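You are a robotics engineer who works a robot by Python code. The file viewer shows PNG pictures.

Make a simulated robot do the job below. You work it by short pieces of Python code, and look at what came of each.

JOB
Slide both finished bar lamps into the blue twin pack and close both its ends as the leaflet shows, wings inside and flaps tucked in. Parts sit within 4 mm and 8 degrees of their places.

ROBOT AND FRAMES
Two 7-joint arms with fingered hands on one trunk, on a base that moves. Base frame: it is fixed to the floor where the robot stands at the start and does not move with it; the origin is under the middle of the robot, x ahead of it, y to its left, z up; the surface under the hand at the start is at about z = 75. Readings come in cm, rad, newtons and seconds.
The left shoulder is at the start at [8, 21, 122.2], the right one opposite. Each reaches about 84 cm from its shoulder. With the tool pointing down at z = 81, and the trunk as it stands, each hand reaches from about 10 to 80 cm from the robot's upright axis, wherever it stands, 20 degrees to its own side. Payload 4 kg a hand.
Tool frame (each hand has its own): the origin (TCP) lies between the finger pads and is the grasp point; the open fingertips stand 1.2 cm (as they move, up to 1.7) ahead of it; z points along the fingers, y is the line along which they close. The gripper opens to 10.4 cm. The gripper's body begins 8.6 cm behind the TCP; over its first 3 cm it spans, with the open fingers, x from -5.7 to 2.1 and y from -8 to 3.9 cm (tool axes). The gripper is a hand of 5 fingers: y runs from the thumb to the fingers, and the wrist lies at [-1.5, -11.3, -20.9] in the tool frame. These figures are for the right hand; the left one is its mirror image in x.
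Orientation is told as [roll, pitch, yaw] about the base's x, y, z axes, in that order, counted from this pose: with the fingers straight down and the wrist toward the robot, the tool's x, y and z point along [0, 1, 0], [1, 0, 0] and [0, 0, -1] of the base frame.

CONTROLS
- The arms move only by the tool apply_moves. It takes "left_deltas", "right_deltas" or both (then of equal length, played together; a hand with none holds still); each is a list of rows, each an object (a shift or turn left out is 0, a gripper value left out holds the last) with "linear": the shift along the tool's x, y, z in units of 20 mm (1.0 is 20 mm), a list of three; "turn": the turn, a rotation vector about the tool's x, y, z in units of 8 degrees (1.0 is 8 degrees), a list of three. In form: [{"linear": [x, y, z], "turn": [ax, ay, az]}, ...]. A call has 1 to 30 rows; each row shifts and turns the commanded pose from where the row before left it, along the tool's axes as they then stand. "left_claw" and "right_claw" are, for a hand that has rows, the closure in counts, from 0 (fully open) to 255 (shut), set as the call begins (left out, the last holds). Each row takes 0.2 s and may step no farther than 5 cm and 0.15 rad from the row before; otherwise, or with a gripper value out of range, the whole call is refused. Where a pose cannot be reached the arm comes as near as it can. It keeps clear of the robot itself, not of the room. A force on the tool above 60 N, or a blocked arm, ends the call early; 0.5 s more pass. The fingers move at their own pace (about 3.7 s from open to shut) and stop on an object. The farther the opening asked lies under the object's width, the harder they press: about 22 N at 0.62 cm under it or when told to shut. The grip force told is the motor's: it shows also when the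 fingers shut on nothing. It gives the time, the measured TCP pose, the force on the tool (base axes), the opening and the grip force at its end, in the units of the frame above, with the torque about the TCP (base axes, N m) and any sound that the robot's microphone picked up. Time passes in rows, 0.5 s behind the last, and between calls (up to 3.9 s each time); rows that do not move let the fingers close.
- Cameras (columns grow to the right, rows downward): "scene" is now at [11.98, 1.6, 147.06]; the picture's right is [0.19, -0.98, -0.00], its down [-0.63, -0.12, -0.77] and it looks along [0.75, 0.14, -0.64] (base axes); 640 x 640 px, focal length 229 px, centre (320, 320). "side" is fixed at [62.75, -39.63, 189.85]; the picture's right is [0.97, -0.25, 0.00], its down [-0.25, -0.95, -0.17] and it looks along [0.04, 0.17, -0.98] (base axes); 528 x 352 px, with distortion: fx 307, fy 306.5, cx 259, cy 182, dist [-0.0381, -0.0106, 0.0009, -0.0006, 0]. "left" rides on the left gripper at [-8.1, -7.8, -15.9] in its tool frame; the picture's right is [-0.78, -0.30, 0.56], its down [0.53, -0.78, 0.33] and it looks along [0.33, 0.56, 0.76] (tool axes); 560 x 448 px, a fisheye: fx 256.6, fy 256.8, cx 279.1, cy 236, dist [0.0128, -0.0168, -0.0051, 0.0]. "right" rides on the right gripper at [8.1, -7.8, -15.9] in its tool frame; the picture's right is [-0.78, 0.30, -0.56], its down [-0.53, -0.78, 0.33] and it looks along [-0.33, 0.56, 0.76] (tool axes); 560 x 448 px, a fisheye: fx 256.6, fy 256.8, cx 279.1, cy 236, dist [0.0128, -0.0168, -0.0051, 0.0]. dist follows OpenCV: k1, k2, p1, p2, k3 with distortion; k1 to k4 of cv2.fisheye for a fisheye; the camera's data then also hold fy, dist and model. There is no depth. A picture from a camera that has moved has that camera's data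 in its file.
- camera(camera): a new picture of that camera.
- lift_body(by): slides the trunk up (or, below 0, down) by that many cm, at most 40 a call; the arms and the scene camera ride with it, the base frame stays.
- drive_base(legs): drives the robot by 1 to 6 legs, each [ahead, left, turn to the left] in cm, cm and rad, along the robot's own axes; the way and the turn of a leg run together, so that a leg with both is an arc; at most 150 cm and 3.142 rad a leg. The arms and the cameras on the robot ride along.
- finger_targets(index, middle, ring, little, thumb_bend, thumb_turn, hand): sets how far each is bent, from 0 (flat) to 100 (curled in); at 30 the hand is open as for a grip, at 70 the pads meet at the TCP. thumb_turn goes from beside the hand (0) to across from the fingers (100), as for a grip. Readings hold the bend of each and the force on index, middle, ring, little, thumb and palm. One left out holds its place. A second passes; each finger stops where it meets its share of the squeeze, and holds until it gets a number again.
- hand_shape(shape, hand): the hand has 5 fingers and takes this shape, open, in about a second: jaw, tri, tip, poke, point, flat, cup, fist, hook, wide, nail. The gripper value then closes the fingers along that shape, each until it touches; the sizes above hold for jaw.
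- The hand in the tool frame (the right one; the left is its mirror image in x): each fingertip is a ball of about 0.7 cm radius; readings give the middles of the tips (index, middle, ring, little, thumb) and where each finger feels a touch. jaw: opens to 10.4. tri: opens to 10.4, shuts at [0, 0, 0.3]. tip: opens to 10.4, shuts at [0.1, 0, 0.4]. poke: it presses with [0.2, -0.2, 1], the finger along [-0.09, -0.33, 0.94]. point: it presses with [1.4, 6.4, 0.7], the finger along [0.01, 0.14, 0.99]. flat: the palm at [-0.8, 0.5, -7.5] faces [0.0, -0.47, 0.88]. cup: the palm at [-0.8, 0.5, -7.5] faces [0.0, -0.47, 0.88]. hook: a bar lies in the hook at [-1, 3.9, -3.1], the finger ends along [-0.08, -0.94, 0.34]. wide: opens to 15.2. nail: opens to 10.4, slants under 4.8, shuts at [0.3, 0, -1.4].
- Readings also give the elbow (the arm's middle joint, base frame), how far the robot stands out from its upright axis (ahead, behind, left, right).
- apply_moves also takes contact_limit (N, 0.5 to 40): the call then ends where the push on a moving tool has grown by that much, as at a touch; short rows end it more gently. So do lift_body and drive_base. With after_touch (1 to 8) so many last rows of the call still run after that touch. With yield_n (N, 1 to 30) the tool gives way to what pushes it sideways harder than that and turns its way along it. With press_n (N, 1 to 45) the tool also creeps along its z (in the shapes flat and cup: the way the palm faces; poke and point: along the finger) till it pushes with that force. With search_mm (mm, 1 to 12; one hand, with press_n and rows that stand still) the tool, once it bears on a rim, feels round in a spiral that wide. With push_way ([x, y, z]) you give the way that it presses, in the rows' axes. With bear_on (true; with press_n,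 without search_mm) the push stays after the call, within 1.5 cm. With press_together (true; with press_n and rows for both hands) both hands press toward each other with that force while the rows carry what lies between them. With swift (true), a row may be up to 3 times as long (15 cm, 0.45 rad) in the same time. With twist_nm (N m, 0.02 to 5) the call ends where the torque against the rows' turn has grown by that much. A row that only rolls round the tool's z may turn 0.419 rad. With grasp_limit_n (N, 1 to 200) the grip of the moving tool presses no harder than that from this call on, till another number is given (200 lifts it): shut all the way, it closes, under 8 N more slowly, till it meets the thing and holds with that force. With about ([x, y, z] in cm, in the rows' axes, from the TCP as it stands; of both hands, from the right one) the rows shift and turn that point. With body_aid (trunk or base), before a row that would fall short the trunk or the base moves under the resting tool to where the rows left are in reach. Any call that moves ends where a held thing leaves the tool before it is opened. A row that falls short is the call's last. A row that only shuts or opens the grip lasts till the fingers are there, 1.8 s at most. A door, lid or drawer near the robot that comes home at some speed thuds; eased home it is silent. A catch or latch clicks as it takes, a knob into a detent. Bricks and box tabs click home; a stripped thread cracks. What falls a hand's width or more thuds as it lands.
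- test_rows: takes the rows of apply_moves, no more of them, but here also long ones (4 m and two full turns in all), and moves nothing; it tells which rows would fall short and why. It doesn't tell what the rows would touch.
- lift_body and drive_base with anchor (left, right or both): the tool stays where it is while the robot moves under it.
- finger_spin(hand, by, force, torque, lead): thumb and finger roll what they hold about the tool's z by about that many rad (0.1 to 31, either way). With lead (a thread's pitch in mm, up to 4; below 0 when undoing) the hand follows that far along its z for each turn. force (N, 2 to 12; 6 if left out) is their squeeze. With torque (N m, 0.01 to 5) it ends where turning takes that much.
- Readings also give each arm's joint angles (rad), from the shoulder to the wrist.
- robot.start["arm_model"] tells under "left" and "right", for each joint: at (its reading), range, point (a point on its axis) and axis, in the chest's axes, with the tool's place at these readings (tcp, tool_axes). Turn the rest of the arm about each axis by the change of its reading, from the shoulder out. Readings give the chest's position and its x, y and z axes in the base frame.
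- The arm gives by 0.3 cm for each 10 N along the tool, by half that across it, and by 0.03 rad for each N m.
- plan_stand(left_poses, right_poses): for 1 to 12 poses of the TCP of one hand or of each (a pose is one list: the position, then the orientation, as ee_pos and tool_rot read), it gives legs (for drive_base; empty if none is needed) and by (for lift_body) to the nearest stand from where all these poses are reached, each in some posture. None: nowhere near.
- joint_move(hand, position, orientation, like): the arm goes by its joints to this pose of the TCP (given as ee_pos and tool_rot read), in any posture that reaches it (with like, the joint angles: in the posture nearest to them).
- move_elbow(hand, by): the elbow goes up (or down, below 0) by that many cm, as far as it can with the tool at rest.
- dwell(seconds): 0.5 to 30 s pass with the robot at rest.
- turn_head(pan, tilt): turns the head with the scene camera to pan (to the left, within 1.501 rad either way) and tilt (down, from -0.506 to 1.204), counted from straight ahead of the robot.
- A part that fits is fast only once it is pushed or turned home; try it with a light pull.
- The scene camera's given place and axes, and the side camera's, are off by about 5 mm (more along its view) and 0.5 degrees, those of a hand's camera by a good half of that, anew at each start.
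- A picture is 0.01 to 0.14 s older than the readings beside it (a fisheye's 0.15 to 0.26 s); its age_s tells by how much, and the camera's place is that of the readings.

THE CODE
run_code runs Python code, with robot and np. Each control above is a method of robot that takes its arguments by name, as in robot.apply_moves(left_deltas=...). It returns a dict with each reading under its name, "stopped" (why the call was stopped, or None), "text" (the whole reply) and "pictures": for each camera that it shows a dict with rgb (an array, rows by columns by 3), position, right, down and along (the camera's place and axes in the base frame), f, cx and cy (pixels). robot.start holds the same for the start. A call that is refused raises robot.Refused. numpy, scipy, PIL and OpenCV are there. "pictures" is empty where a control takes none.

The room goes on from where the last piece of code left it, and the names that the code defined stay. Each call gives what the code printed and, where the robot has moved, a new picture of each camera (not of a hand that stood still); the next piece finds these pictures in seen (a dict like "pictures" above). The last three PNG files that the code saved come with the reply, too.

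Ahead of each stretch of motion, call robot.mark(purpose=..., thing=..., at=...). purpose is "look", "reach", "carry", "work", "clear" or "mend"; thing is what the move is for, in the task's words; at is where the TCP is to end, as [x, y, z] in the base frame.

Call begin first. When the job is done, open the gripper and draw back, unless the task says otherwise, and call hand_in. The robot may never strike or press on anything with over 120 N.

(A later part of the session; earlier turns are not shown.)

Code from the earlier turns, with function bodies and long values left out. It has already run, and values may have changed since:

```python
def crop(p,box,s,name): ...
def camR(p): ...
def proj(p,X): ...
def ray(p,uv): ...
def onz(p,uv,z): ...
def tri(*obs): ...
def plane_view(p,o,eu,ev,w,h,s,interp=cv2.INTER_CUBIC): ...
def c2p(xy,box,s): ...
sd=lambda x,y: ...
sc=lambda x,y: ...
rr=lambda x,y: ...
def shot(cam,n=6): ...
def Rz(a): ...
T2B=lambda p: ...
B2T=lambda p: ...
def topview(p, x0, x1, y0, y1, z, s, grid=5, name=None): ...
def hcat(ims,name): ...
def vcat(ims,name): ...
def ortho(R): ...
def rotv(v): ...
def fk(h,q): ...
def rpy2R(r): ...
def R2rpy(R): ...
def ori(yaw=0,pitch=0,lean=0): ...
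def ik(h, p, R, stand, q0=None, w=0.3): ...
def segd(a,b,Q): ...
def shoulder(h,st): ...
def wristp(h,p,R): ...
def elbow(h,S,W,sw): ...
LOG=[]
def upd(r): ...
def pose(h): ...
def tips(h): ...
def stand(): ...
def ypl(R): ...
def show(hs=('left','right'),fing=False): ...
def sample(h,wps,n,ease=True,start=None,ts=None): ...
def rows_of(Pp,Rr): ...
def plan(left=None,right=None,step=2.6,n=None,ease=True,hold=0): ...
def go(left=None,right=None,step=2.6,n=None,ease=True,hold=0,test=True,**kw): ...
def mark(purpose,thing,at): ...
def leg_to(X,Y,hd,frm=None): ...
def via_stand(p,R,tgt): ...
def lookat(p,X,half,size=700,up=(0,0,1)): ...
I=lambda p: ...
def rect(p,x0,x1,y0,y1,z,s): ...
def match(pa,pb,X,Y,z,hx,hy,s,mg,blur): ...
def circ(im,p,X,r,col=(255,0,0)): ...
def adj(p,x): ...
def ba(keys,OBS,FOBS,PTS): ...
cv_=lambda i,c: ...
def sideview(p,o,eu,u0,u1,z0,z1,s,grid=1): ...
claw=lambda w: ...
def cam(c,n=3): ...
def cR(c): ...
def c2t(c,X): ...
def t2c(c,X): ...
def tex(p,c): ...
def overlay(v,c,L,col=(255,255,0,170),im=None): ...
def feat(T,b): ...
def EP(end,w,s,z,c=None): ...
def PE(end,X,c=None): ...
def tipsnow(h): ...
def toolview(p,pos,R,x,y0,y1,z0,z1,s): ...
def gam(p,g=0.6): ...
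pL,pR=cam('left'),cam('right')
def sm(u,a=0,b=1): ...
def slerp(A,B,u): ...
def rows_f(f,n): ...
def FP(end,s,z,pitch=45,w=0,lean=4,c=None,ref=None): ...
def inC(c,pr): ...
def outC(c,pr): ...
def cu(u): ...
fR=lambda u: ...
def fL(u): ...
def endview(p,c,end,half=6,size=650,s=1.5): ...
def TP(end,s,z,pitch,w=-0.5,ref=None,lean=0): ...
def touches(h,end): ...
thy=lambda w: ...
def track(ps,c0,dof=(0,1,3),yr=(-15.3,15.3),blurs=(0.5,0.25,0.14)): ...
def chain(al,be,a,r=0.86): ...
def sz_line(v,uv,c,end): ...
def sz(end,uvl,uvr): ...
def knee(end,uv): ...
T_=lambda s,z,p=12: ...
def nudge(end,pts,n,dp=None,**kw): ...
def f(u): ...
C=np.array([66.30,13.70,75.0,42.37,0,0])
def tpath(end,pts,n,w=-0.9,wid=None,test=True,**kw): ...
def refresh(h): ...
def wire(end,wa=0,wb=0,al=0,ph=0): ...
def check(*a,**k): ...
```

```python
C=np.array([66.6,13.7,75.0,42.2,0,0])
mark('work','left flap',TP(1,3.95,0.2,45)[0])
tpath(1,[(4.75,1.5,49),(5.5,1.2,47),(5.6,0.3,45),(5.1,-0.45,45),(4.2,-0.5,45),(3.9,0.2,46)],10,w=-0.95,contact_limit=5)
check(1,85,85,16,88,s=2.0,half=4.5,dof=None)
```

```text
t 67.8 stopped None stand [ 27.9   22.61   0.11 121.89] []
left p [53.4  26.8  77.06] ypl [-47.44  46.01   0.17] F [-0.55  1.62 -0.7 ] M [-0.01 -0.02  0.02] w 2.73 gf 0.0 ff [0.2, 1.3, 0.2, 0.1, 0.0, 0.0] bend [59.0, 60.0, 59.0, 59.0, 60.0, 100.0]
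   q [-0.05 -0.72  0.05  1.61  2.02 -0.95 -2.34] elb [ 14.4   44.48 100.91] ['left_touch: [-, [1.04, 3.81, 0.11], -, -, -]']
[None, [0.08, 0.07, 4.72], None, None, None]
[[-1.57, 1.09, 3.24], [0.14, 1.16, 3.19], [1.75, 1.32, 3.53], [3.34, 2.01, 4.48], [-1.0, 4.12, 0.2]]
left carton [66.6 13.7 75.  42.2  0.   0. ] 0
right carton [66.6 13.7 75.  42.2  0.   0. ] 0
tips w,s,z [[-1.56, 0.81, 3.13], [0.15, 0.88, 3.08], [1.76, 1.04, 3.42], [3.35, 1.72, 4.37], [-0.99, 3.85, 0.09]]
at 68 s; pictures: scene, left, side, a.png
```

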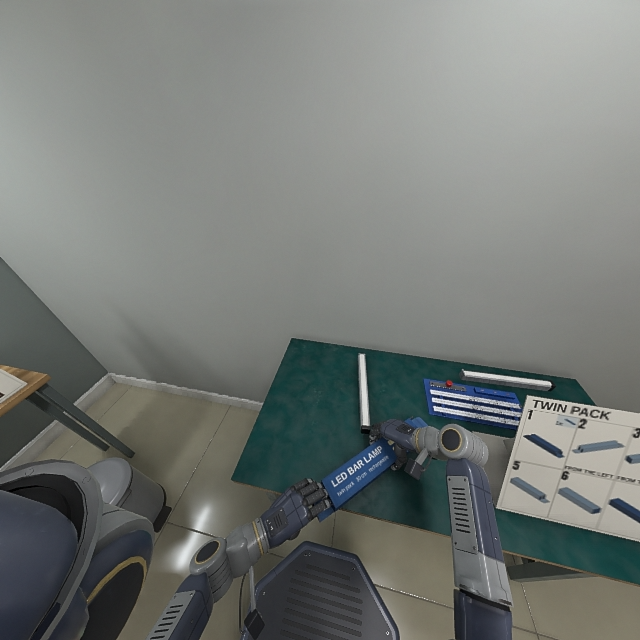

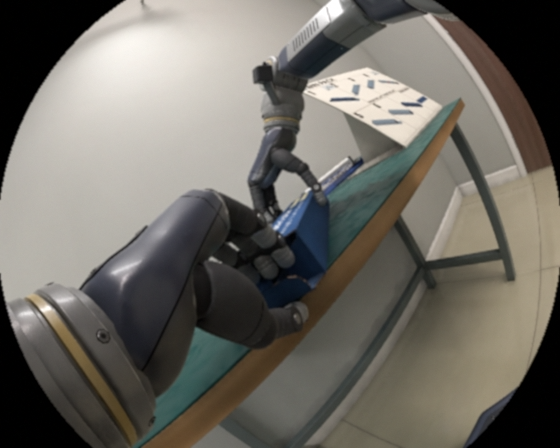

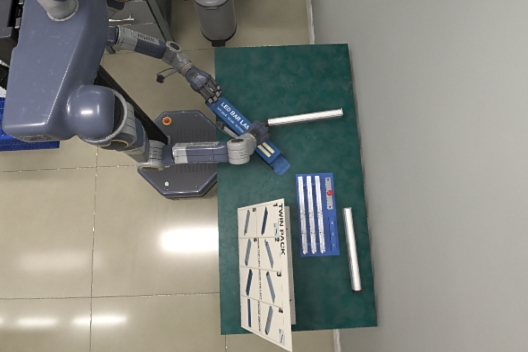

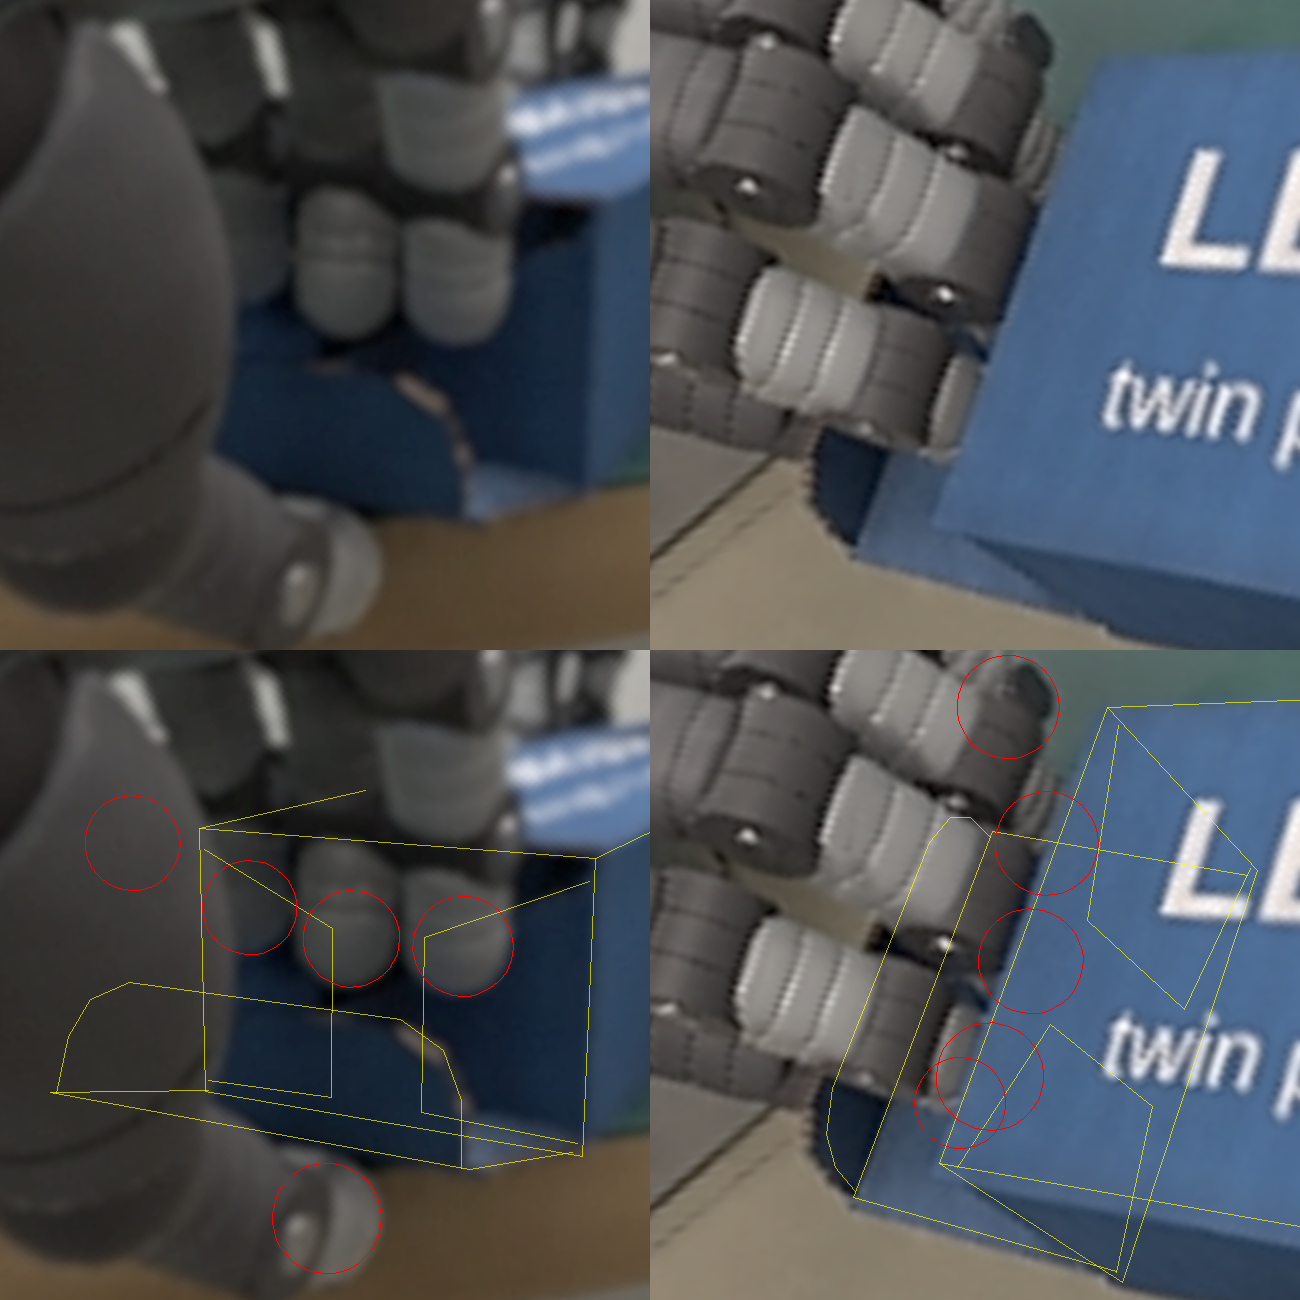

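```python
mark('work','left flap',TP(1,3.1,2.65,62,ref=thy(2.0))[0])
tpath(1,[(3.7,0.7,46),(3.7,1.5,48),(3.35,2.4,55),(3.1,2.65,62)],8,w=-1.0,wid=2.0,contact_limit=5)
check(1,None,None,53,77,s=1.5,half=4.5,dof=None)
```

```text
t 69.0 stopped stopped in row 4 (left hand): the held thing left the tool; the commanded pose is now the measured one stand [ 27.9   22.61   0.11 121.88] []
left p [53.41 26.77 78.11] ypl [-47.61  48.41  -0.11] F [ 0.61  0.03 -0.8 ] M [-0.01 -0.05  0.02] w 1.86 gf 0.1 ff [0.0, 0.1, 0.0, 0.1, 0.8, 0.0] bend [63.0, 63.0, 62.0, 62.0, 62.0, 100.0]
   q [-0.04 -0.73  0.06  1.61  2.05 -1.   -2.36] elb [ 14.36  43.58 101.15] ['left_touch: [-, -, -, -, [0.04, -1.41, 0.06]]']
[None, None, None, None, [-0.96, 3.66, 2.02]]
[[-1.56, 1.34, 4.07], [0.11, 1.42, 4.11], [1.81, 1.56, 4.43], [3.32, 2.42, 5.35], [-1.06, 3.9, 1.25]]
left carton [66.6 13.7 75.  42.2  0.   0. ] 0
right carton [66.6 13.7 75.  42.2  0.   0. ] 0
tips w,s,z [[-1.63, 1.16, 4.05], [0.04, 1.24, 4.09], [1.74, 1.39, 4.41], [3.25, 2.24, 5.34], [-1.13, 3.71, 1.23]]
at 69 s; pictures: scene, left, side, a.png
```

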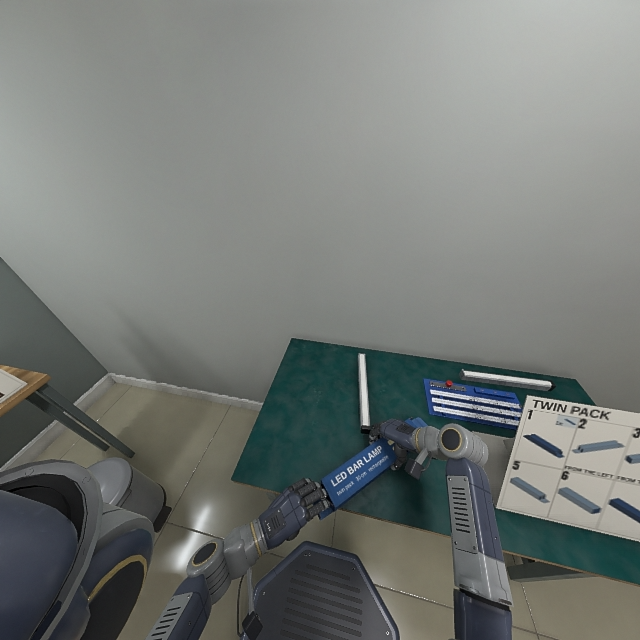

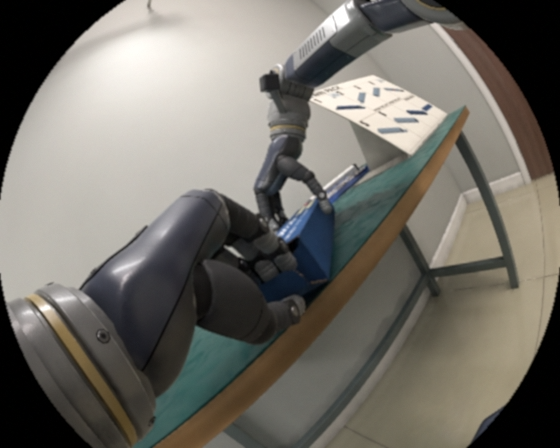

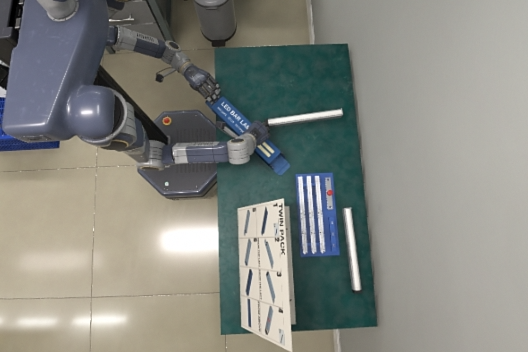

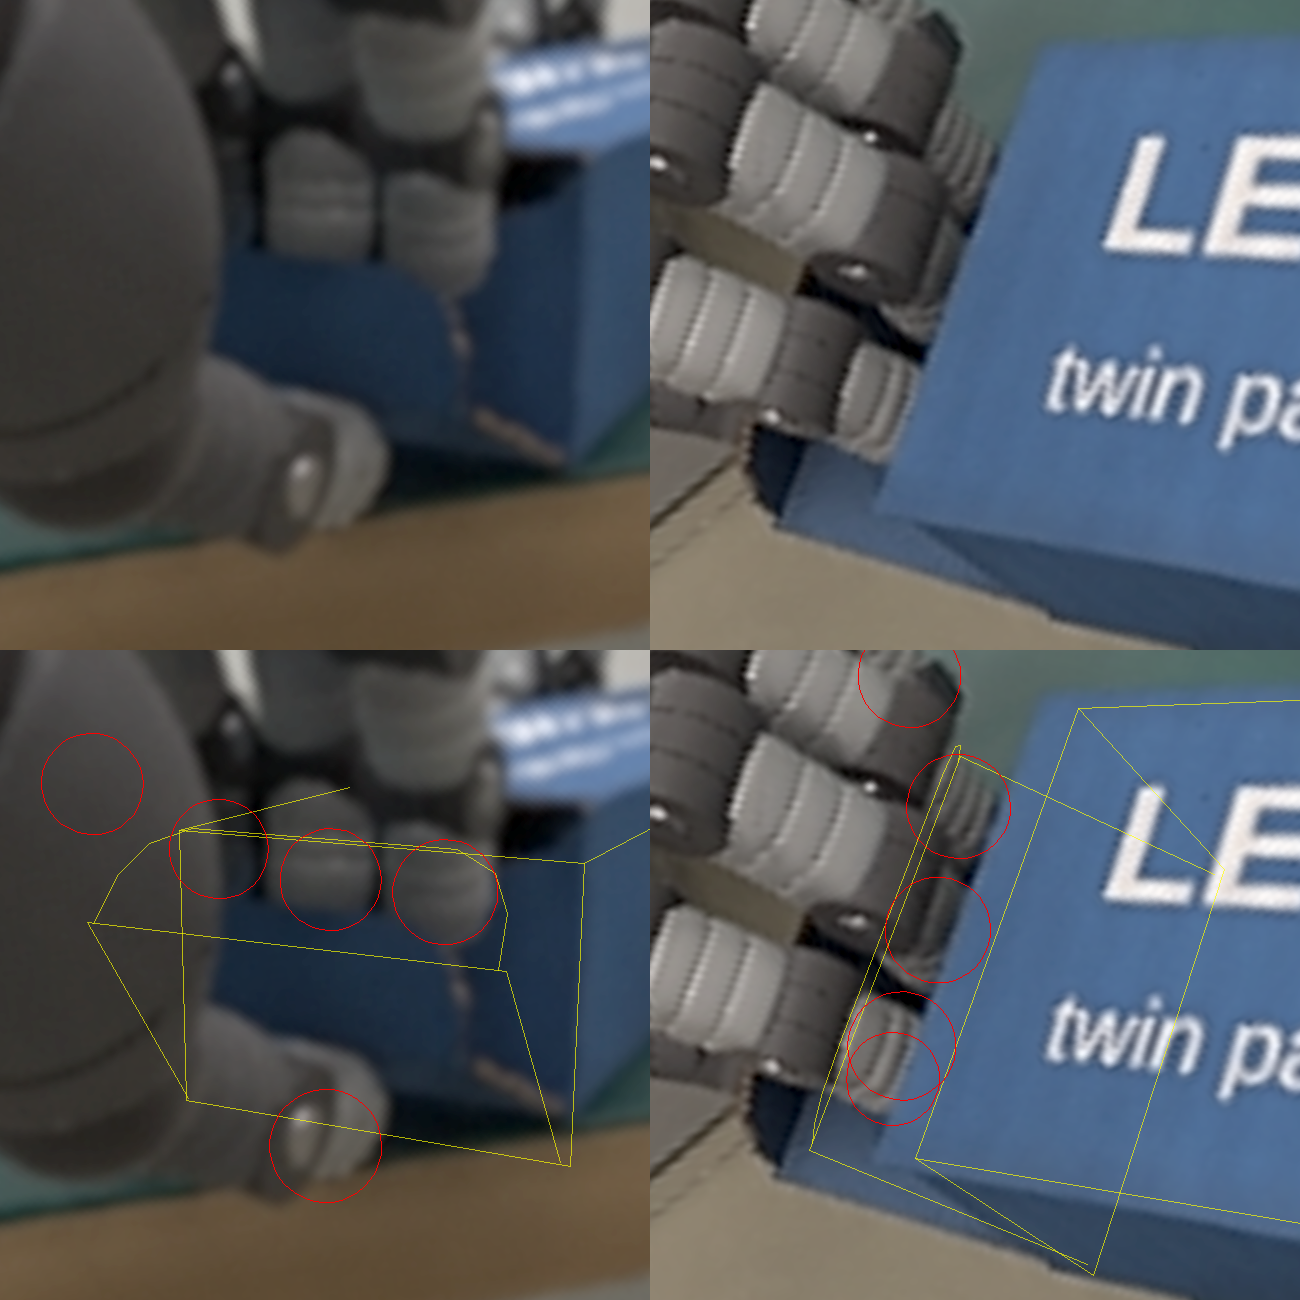

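```python
show('right',True)
print(track(pR,C,range(6),(-2,15)))
print(track(pR,C,(0,1,2,3,4),(-2,15)))
print([ (l['t'],np.round(B2T(l['right_ft_force']),1).tolist(),l['right_ee_pos'][2],l['right_bend'][4]) for l in LOG[3:]])
hcat([I(gam(lookat(pL,c2t(C,[-3,-3,2.5]),7,650))),I(gam(lookat(pR,c2t(C,[-3,-3,2.5]),7,650,up=cR(C)@[1,0,0])))],'a.png')
```

```text
t 69.0 stopped stopped in row 4 (left hand): the held thing left the tool; the commanded pose is now the measured one stand [ 27.9   22.61   0.11 121.88] []
right p [68.58 11.98 78.3 ] ypl [ 45.19  -0.09 -11.72] F [ 1.2  -0.36  1.3 ] M [-0.01  0.04  0.05] w 5.79 gf 8.7 ff [5.0, 2.1, 2.0, 0.8, 9.1, 0.0] bend [48.0, 48.0, 49.0, 52.0, 48.0, 99.0]
   q [-0.12  0.04  0.18  1.69  0.59 -1.41 -0.78] elb [35.22  1.11 92.  ] ['right_touch: [[0.6, 3.04, 0.37], [-1.03, 2.97, 0.39], [-2.73, 2.91, 0.0], [-4.27, 2.85, -1.21], [-0.02, -3.42, 0.27]]']
   tips tool [[0.64, 3.52, 0.39], [-1.1, 3.51, 0.42], [-2.72, 3.37, -0.03], [-4.32, 3.31, -1.17], [0.01, -4.02, 0.36]]
   tips T [[70.56, 14.98, 78.04], [71.76, 13.77, 77.66], [72.85, 12.49, 77.77], [74.08, 11.18, 78.56], [65.69, 9.19, 77.96]]
(array([66.41, 13.62, 75.3 , 42.45,  1.27, -0.89]), 0.06)
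(array([66.36, 13.57, 75.33, 42.45,  1.25,  0.  ]), 0.07)
[(9.3, [-0.7, -0.8, -0.6], 78.04, 48.0), (12.0, [-0.1, -0.7, 0.7], 78.05, 48.0), (14.1, [-0.4, -0.9, 0.1], 78.04, 48.0), (15.3, [0.2, 0.0, -1.2], 78.04, 49.0), (19.9, [0.2, 0.1, -0.8], 78.19, 48.0), (23.2, [1.7, -0.2, 3.7], 77.96, 46.0), (26.1, [0.4, 0.5, 2.8], 77.95, 46.0), (29.2, [-0.6, -0.3, 3.1], 77.95, 46.0), (31.1, [0.6, -0.8, 3.4], 77.95, 46.0), (33.2, [1.4, -0.6, 3.6], 77.95, 46.0), (35.5, [0.7, -1.0, 2.6], 77.94, 47.0), (38.0, [0.3, -0.6, 1.7], 78.0, 47.0), (39.9, [-0.3, 0.0, 1.7], 78.0, 47.0), (42.7, [0.2, -0.6, 2.3], 78.0, 47.0), (43.7, [-0.4, -0.1, 2.3], 78.0, 47.0), (44.8, [0.4, -0.1, 1.7], 78.0, 47.0), (46.3, [0.9, -2.2, 1.5], 78.01, 47.0), (48.4, [0.8, -1.1, 2.1], 78.0, 47.0), (49.8, [0.7, -1.1, 2.1], 78.01, 47.0), (52.7, [1.1, -0.3, 2.7], 78.01, 47.0), (54.2, [0.2, -0.8, 1.4], 78.02, 47.0), (56.7, [-0.4, -0.6, 2.4], 78.02, 47.0), (59.5, [-0.5, 0.5, 0.9], 78.21, 48.0), (60.7, [-1.3, 0.2, 0.2], 78.19, 48.0), (63.3, [2.4, -2.8, 1.9], 78.14, 48.0), (65.2, [0.0, -0.5, -0.6], 78.06, 48.0), (67.8, [1.2, -0.6, 1.0], 78.09, 48.0), (69.0, [1.2, -0.4, 1.3], 78.19, 48.0)]
at 69 s; pictures: a.png
```

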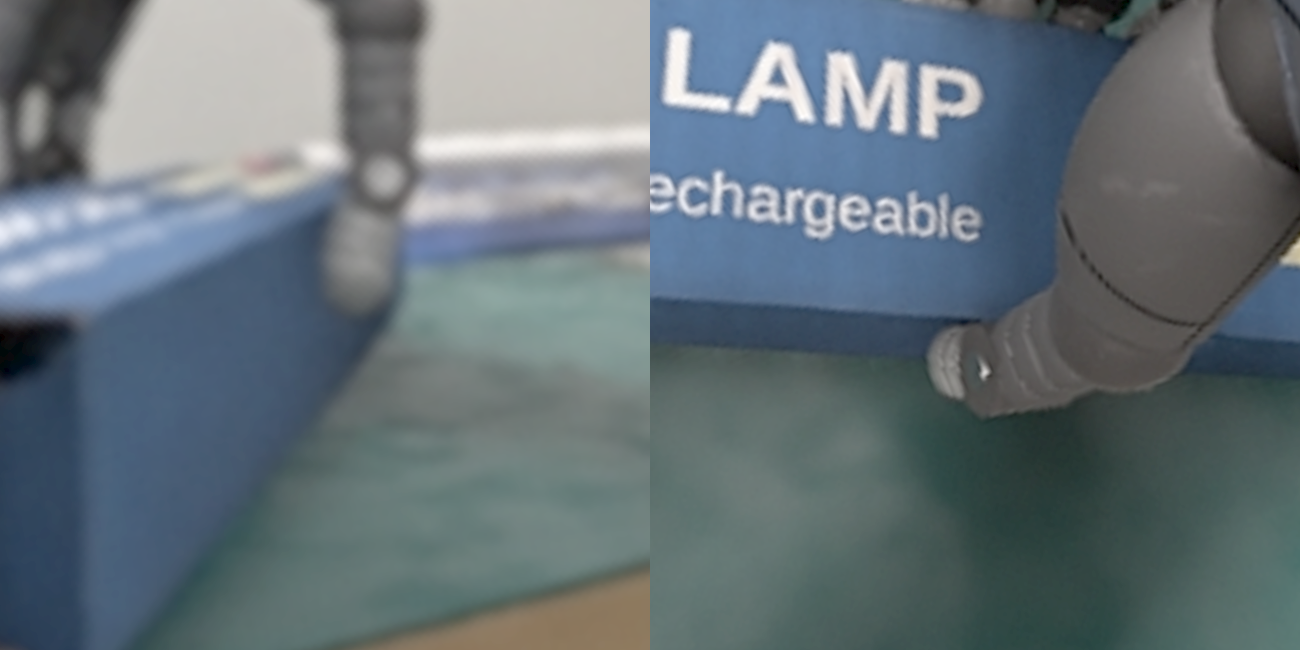

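```python
def downrows(h,dz,n,k=2):
    R=pose(h)[1]; return [{'linear':(R.T@[0,0,-dz/k]/2).tolist()}]*k+[{'linear':[0,0,0]}]*(n-k)
mark('work','left flap',TP(1,3.1,2.65,62)[0])
tpath(1,[(3.6,1.35,50),(3.35,2.35,56),(3.1,2.65,62)],8,w=-1.0,right_deltas=downrows('right',0.45,8))
show('right')
check(1,None,None,53,77,s=1.5,half=4.5,dof=None)
print(track(pR,C,(0,1,2,3,4),(-2,15)))
```

```text
t 71.1 stopped None stand [ 27.9   22.61   0.11 121.88] []
left p [53.58 26.84 79.72] ypl [-47.96  61.94  -0.17] F [-0.47 -0.2   0.5 ] M [ 0.   -0.01  0.01] w 1.92 gf 0.0 ff [0.1, 0.0, 0.0, 0.0, 0.3, 0.1] bend [63.0, 62.0, 62.0, 62.0, 63.0, 100.0]
   q [ 0.01 -0.65  0.07  1.44  2.2  -1.27 -2.5 ] elb [15.91 42.78 99.49] ['left_touch: [-, -, -, -, [-0.06, -0.86, 0.84]]']
[None, None, None, None, [-0.88, 2.37, 3.57]]
[[-1.39, 1.55, 5.98], [0.28, 1.63, 6.0], [1.98, 1.83, 6.28], [3.49, 2.84, 7.05], [-0.95, 3.12, 3.6]]
t 71.1 stopped None stand [ 27.9   22.61   0.11 121.88] []
right p [68.31 12.08 77.85] ypl [ 45.09  -0.   -11.63] F [-0.04 -0.31  2.3 ] M [-0.02 -0.02  0.04] w 5.81 gf 8.8 ff [4.9, 1.8, 1.6, 0.5, 9.3, 0.0] bend [48.0, 48.0, 50.0, 52.0, 48.0, 99.0]
   q [-0.12  0.03  0.18  1.68  0.59 -1.4  -0.79] elb [34.99  1.24 91.77] ['right_touch: [[0.54, 2.96, 0.41], [-0.95, 2.94, 0.41], [-2.74, 2.95, 0.03], [-4.31, 2.88, -1.18], [0.01, -3.5, 0.31]]']
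left carton [66.6 13.7 75.  42.2  0.   0. ] 0
right carton [66.6 13.7 75.  42.2  0.   0. ] 0
tips w,s,z [[-1.38, 1.47, 6.07], [0.29, 1.55, 6.1], [1.99, 1.76, 6.38], [3.5, 2.77, 7.15], [-0.93, 3.05, 3.7]]
(array([66.56, 13.53, 75.  , 42.34,  0.08,  0.  ]), 0.07)
at 72 s; pictures: scene, right, left, side, a.png
```

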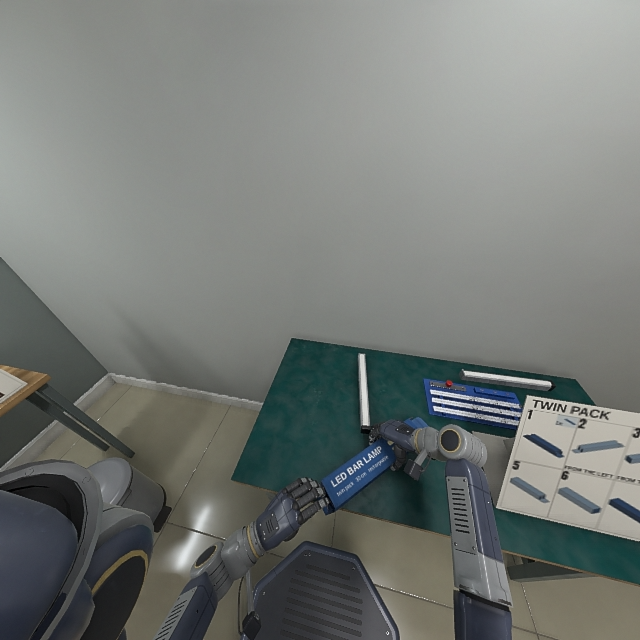

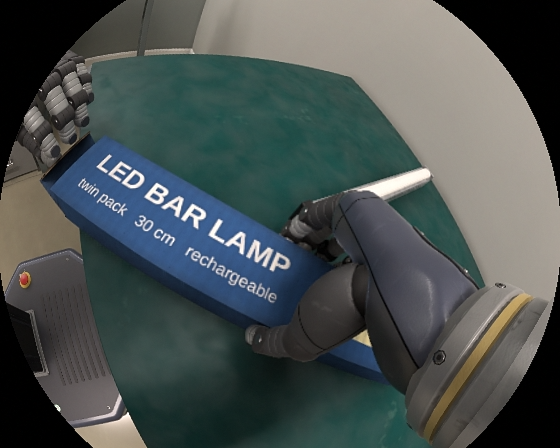

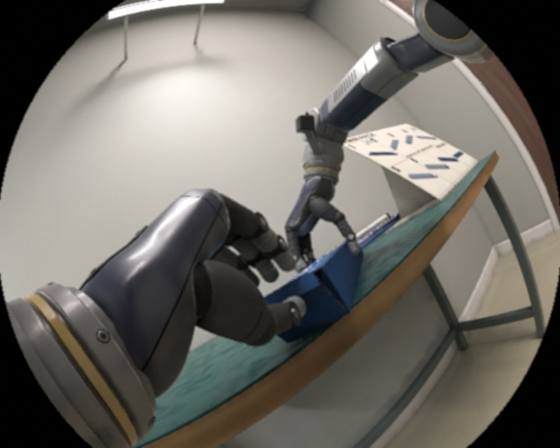

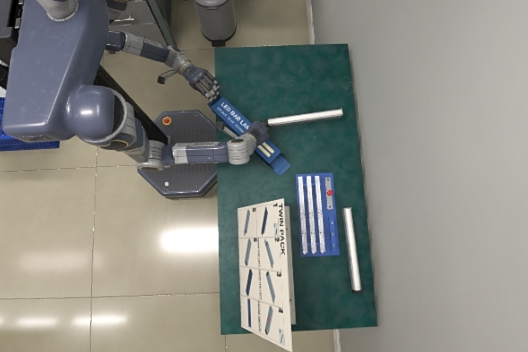

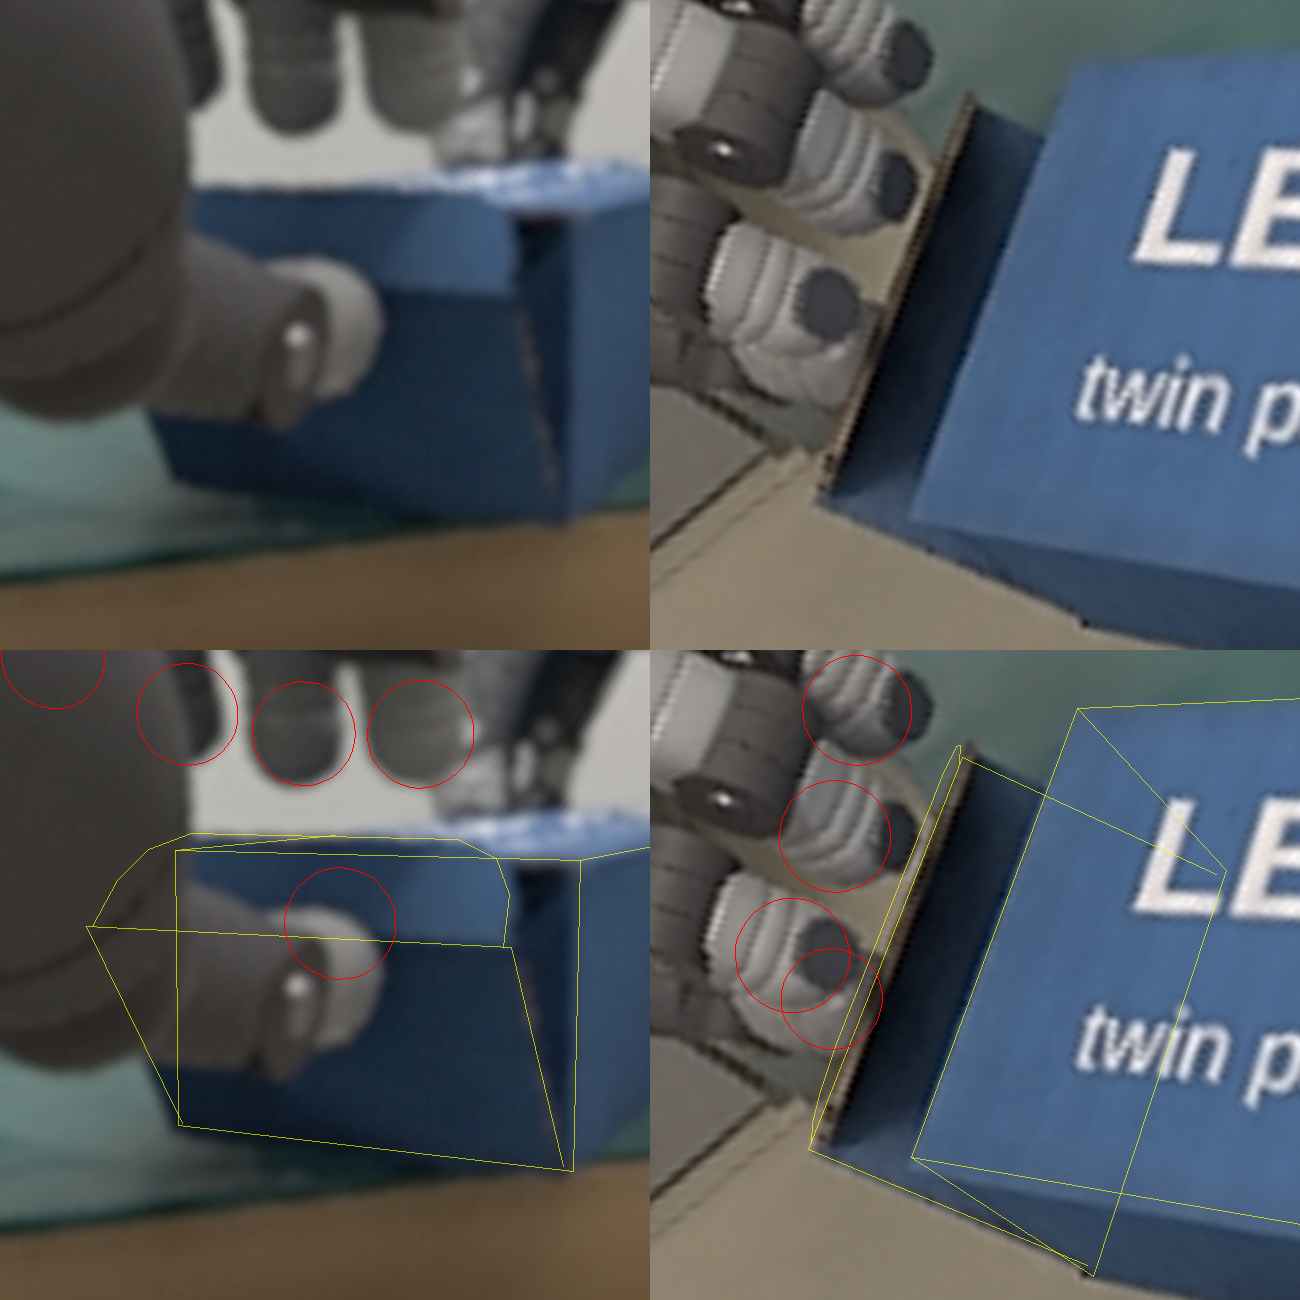

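```python
mark('work','left flap',pose('left')[0])
upd(robot.finger_targets(index=71,middle=71,ring=71,hand='left')); show('left',True); print(touches('left',1))
check(1,None,None,54,86,s=1.5,half=4.5,dof=None)
```

```text
t 72.9 stopped None stand [ 27.9   22.61   0.11 121.88] []
left p [53.56 26.85 79.68] ypl [-47.9   61.82  -0.17] F [-0.12  0.59  0.2 ] M [ 0.05 -0.02  0.02] w 1.49 gf 1.0 ff [0.0, 0.9, 0.0, 0.0, 0.8, 0.0] bend [68.0, 70.0, 71.0, 62.0, 62.0, 100.0]
   q [ 0.01 -0.65  0.07  1.44  2.2  -1.27 -2.49] elb [16.15 42.84 99.49] ['left_touch: [-, [1.6, 0.34, 0.93], -, -, [-0.01, -1.3, 0.61]]']
   tips tool [[-0.82, 0.97, 0.36], [1.15, 0.64, 0.27], [2.74, 0.51, -0.04], [4.31, 1.99, -1.21], [-0.04, -1.92, 0.29]]
   tips T [[53.47, 25.72, 80.36], [54.77, 27.22, 80.12], [55.72, 28.54, 80.15], [56.66, 29.84, 82.01], [53.09, 27.31, 77.85]]
[None, [0.77, 1.75, 4.54], None, None, [-0.84, 2.81, 3.25]]
left carton [66.6 13.7 75.  42.2  0.   0. ] 0
right carton [66.6 13.7 75.  42.2  0.   0. ] 0
tips w,s,z [[-1.61, 1.88, 5.49], [0.36, 2.11, 5.24], [1.95, 2.45, 5.28], [3.51, 2.79, 7.14], [-0.83, 3.3, 2.98]]
at 73 s; pictures: scene, left, side, a.png
```

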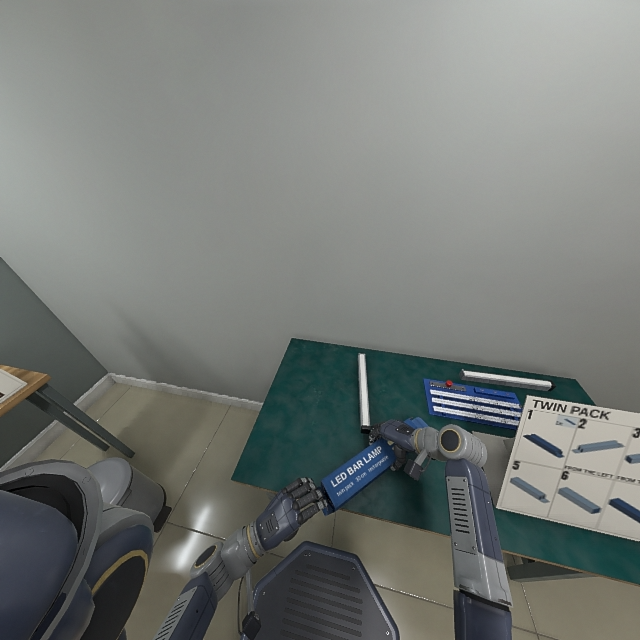

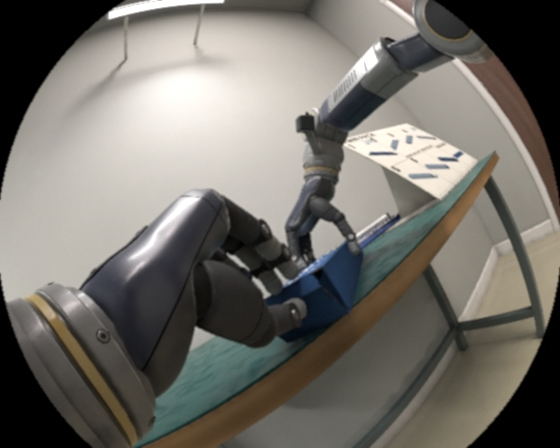

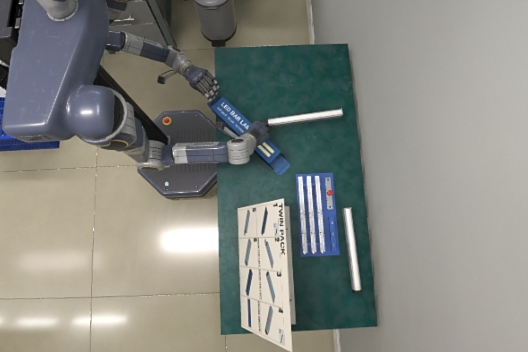

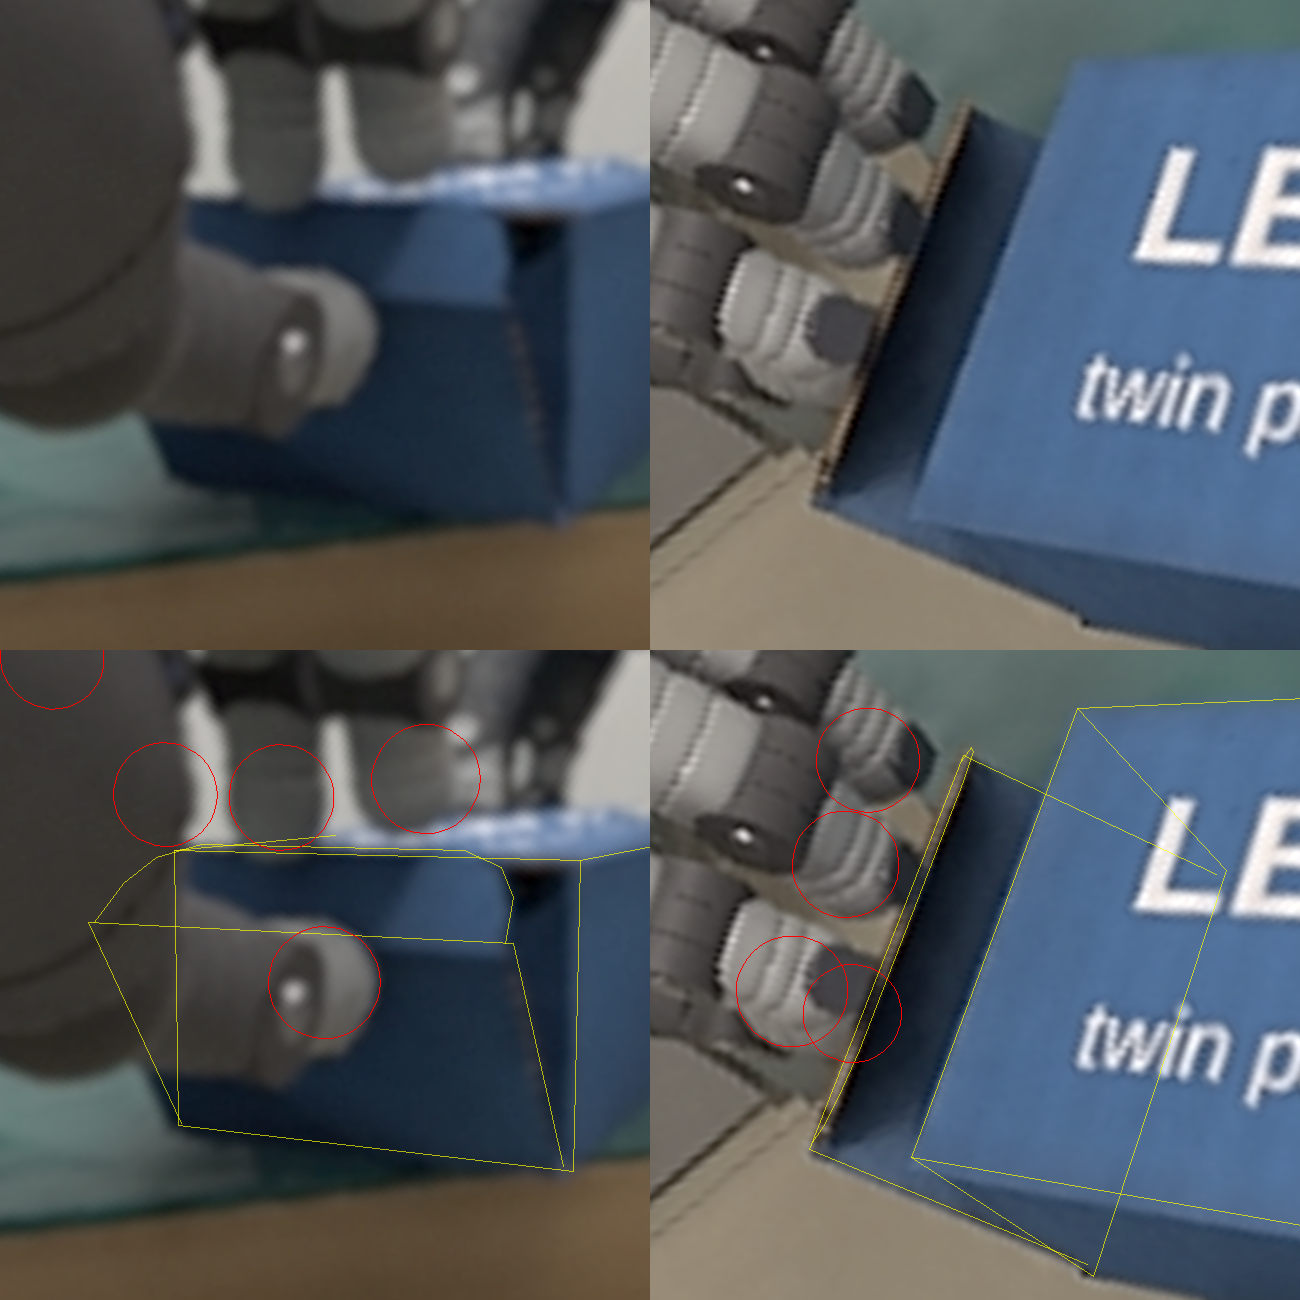

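```python
mark('work','left flap',pose('left')[0]+cR(C)@[0,-1.1,-.6])
nudge(1,[(-0.45,-0.35),(-1.1,-0.6)],5)
check(1,None,None,62,113,s=1.0,half=4.5,dof=None)
```

```text
t 74.7 stopped None stand [ 27.9   22.61   0.11 121.88] []
left p [54.39 26.03 79.25] ypl [-47.9   61.76  -0.17] F [-0.51  1.94  0.7 ] M [ 0.07  0.04 -0.02] w 1.06 gf 3.4 ff [0.7, 2.6, 0.1, 0.0, 3.4, 0.1] bend [71.0, 71.0, 71.0, 62.0, 62.0, 100.0]
   q [ 0.02 -0.63  0.04  1.41  2.2  -1.25 -2.5 ] elb [16.82 42.53 98.86] ['left_touch: [[-0.61, -0.02, 0.74], [1.33, 0.11, 0.86], -, -, [0.02, -1.56, 0.58]]']
[[-1.37, 0.92, 3.88], [0.57, 0.76, 3.94], None, None, [-0.74, 1.79, 2.6]] [0.05, -2.02, 0.29]
left carton [66.6 13.7 75.  42.2  0.   0. ] 0
right carton [66.6 13.7 75.  42.2  0.   0. ] 0
tips w,s,z [[-1.7, 0.99, 4.63], [0.02, 1.15, 4.61], [1.71, 1.32, 4.82], [3.28, 1.64, 6.68], [-0.97, 2.23, 2.43]]
at 75 s; pictures: scene, left, side, a.png
```

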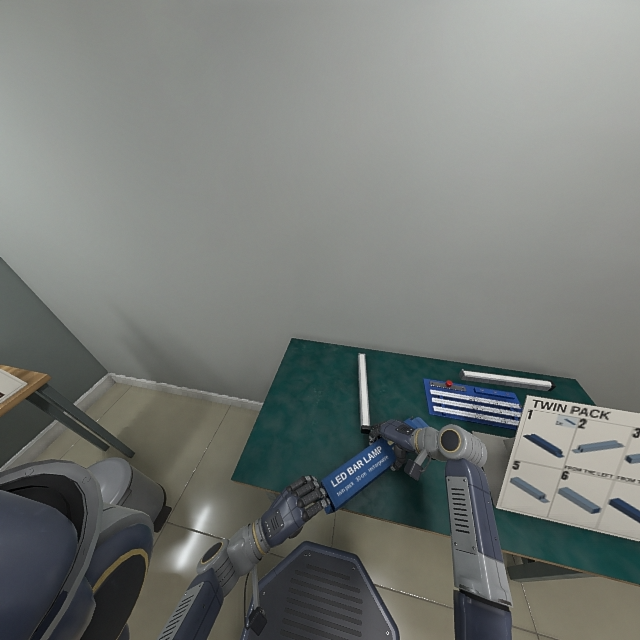

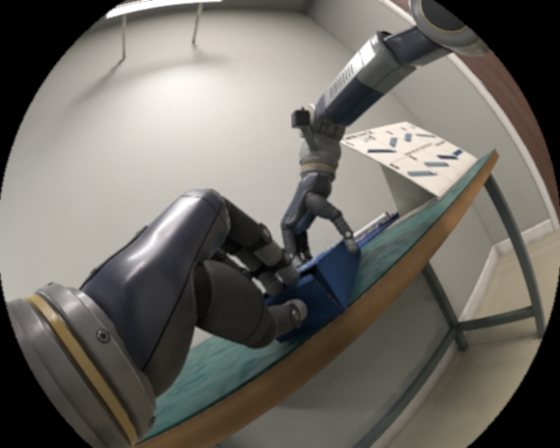

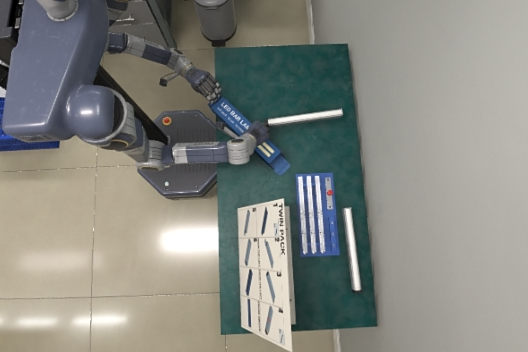

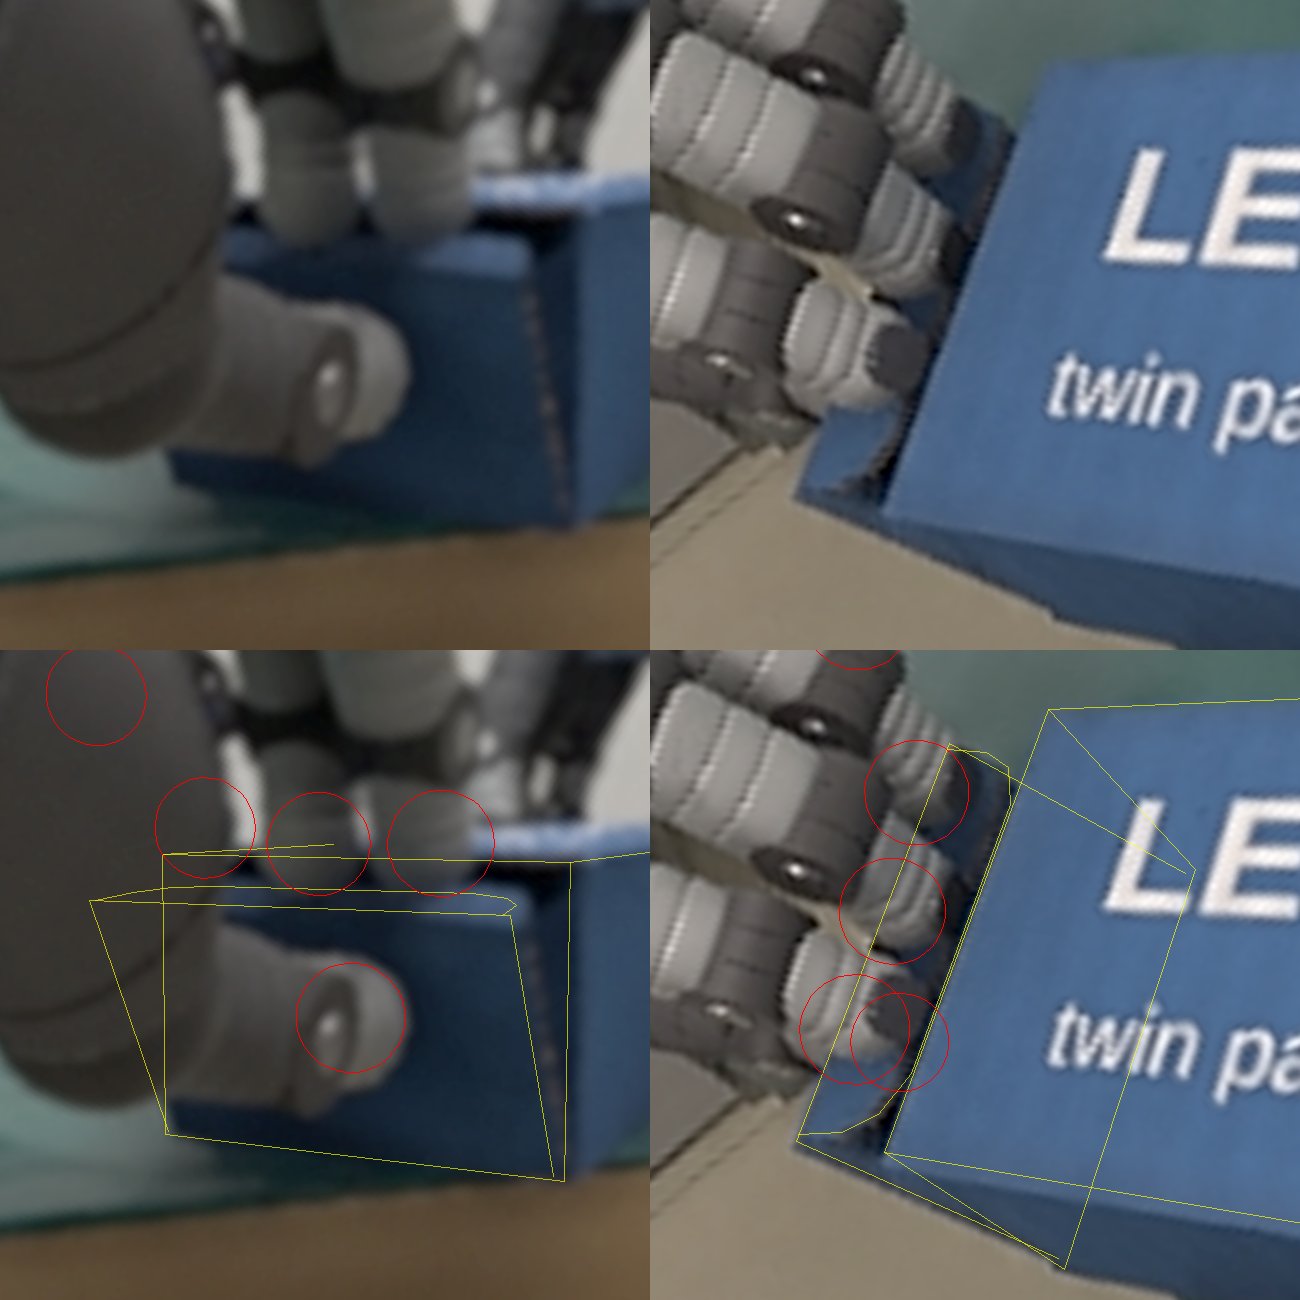

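```python
mark('work','left flap',pose('left')[0]+cR(C)@[0,-.7,.3])
nudge(1,[(-0.45,0.0),(-0.8,0.15)],5,dp=[5,10])
check(1,None,None,76,106,s=1.0,half=4.5,dof=None)
```

```text
t 76.1 stopped None stand [ 27.9   22.61   0.11 121.89] []
left p [54.57 25.66 79.31] ypl [-47.84  71.79  -0.11] F [-1.2   0.36  1.8 ] M [ 0.03  0.01 -0.01] w 0.99 gf 2.3 ff [1.4, 0.4, 0.0, 0.0, 1.8, 0.1] bend [71.0, 71.0, 71.0, 62.0, 62.0, 100.0]
   q [ 0.06 -0.52  0.02  1.21  2.29 -1.45 -2.61] elb [19.14 42.15 96.95] ['left_touch: [[-0.51, -0.06, 0.42], [1.03, -0.14, 0.45], -, -, [0.06, -1.57, 0.86]]']
[[-1.38, 0.79, 4.12], [0.16, 0.79, 4.04], None, None, [-0.81, 0.84, 2.55]] [0.0, -1.89, 0.24]
left carton [66.6 13.7 75.  42.2  0.   0. ] 0
right carton [66.6 13.7 75.  42.2  0.   0. ] 0
tips w,s,z [[-1.39, 0.58, 4.81], [0.27, 0.65, 4.83], [1.92, 0.86, 4.91], [3.48, 1.51, 6.68], [-0.82, 1.35, 2.54]]
at 76 s; pictures: scene, left, side, a.png
```

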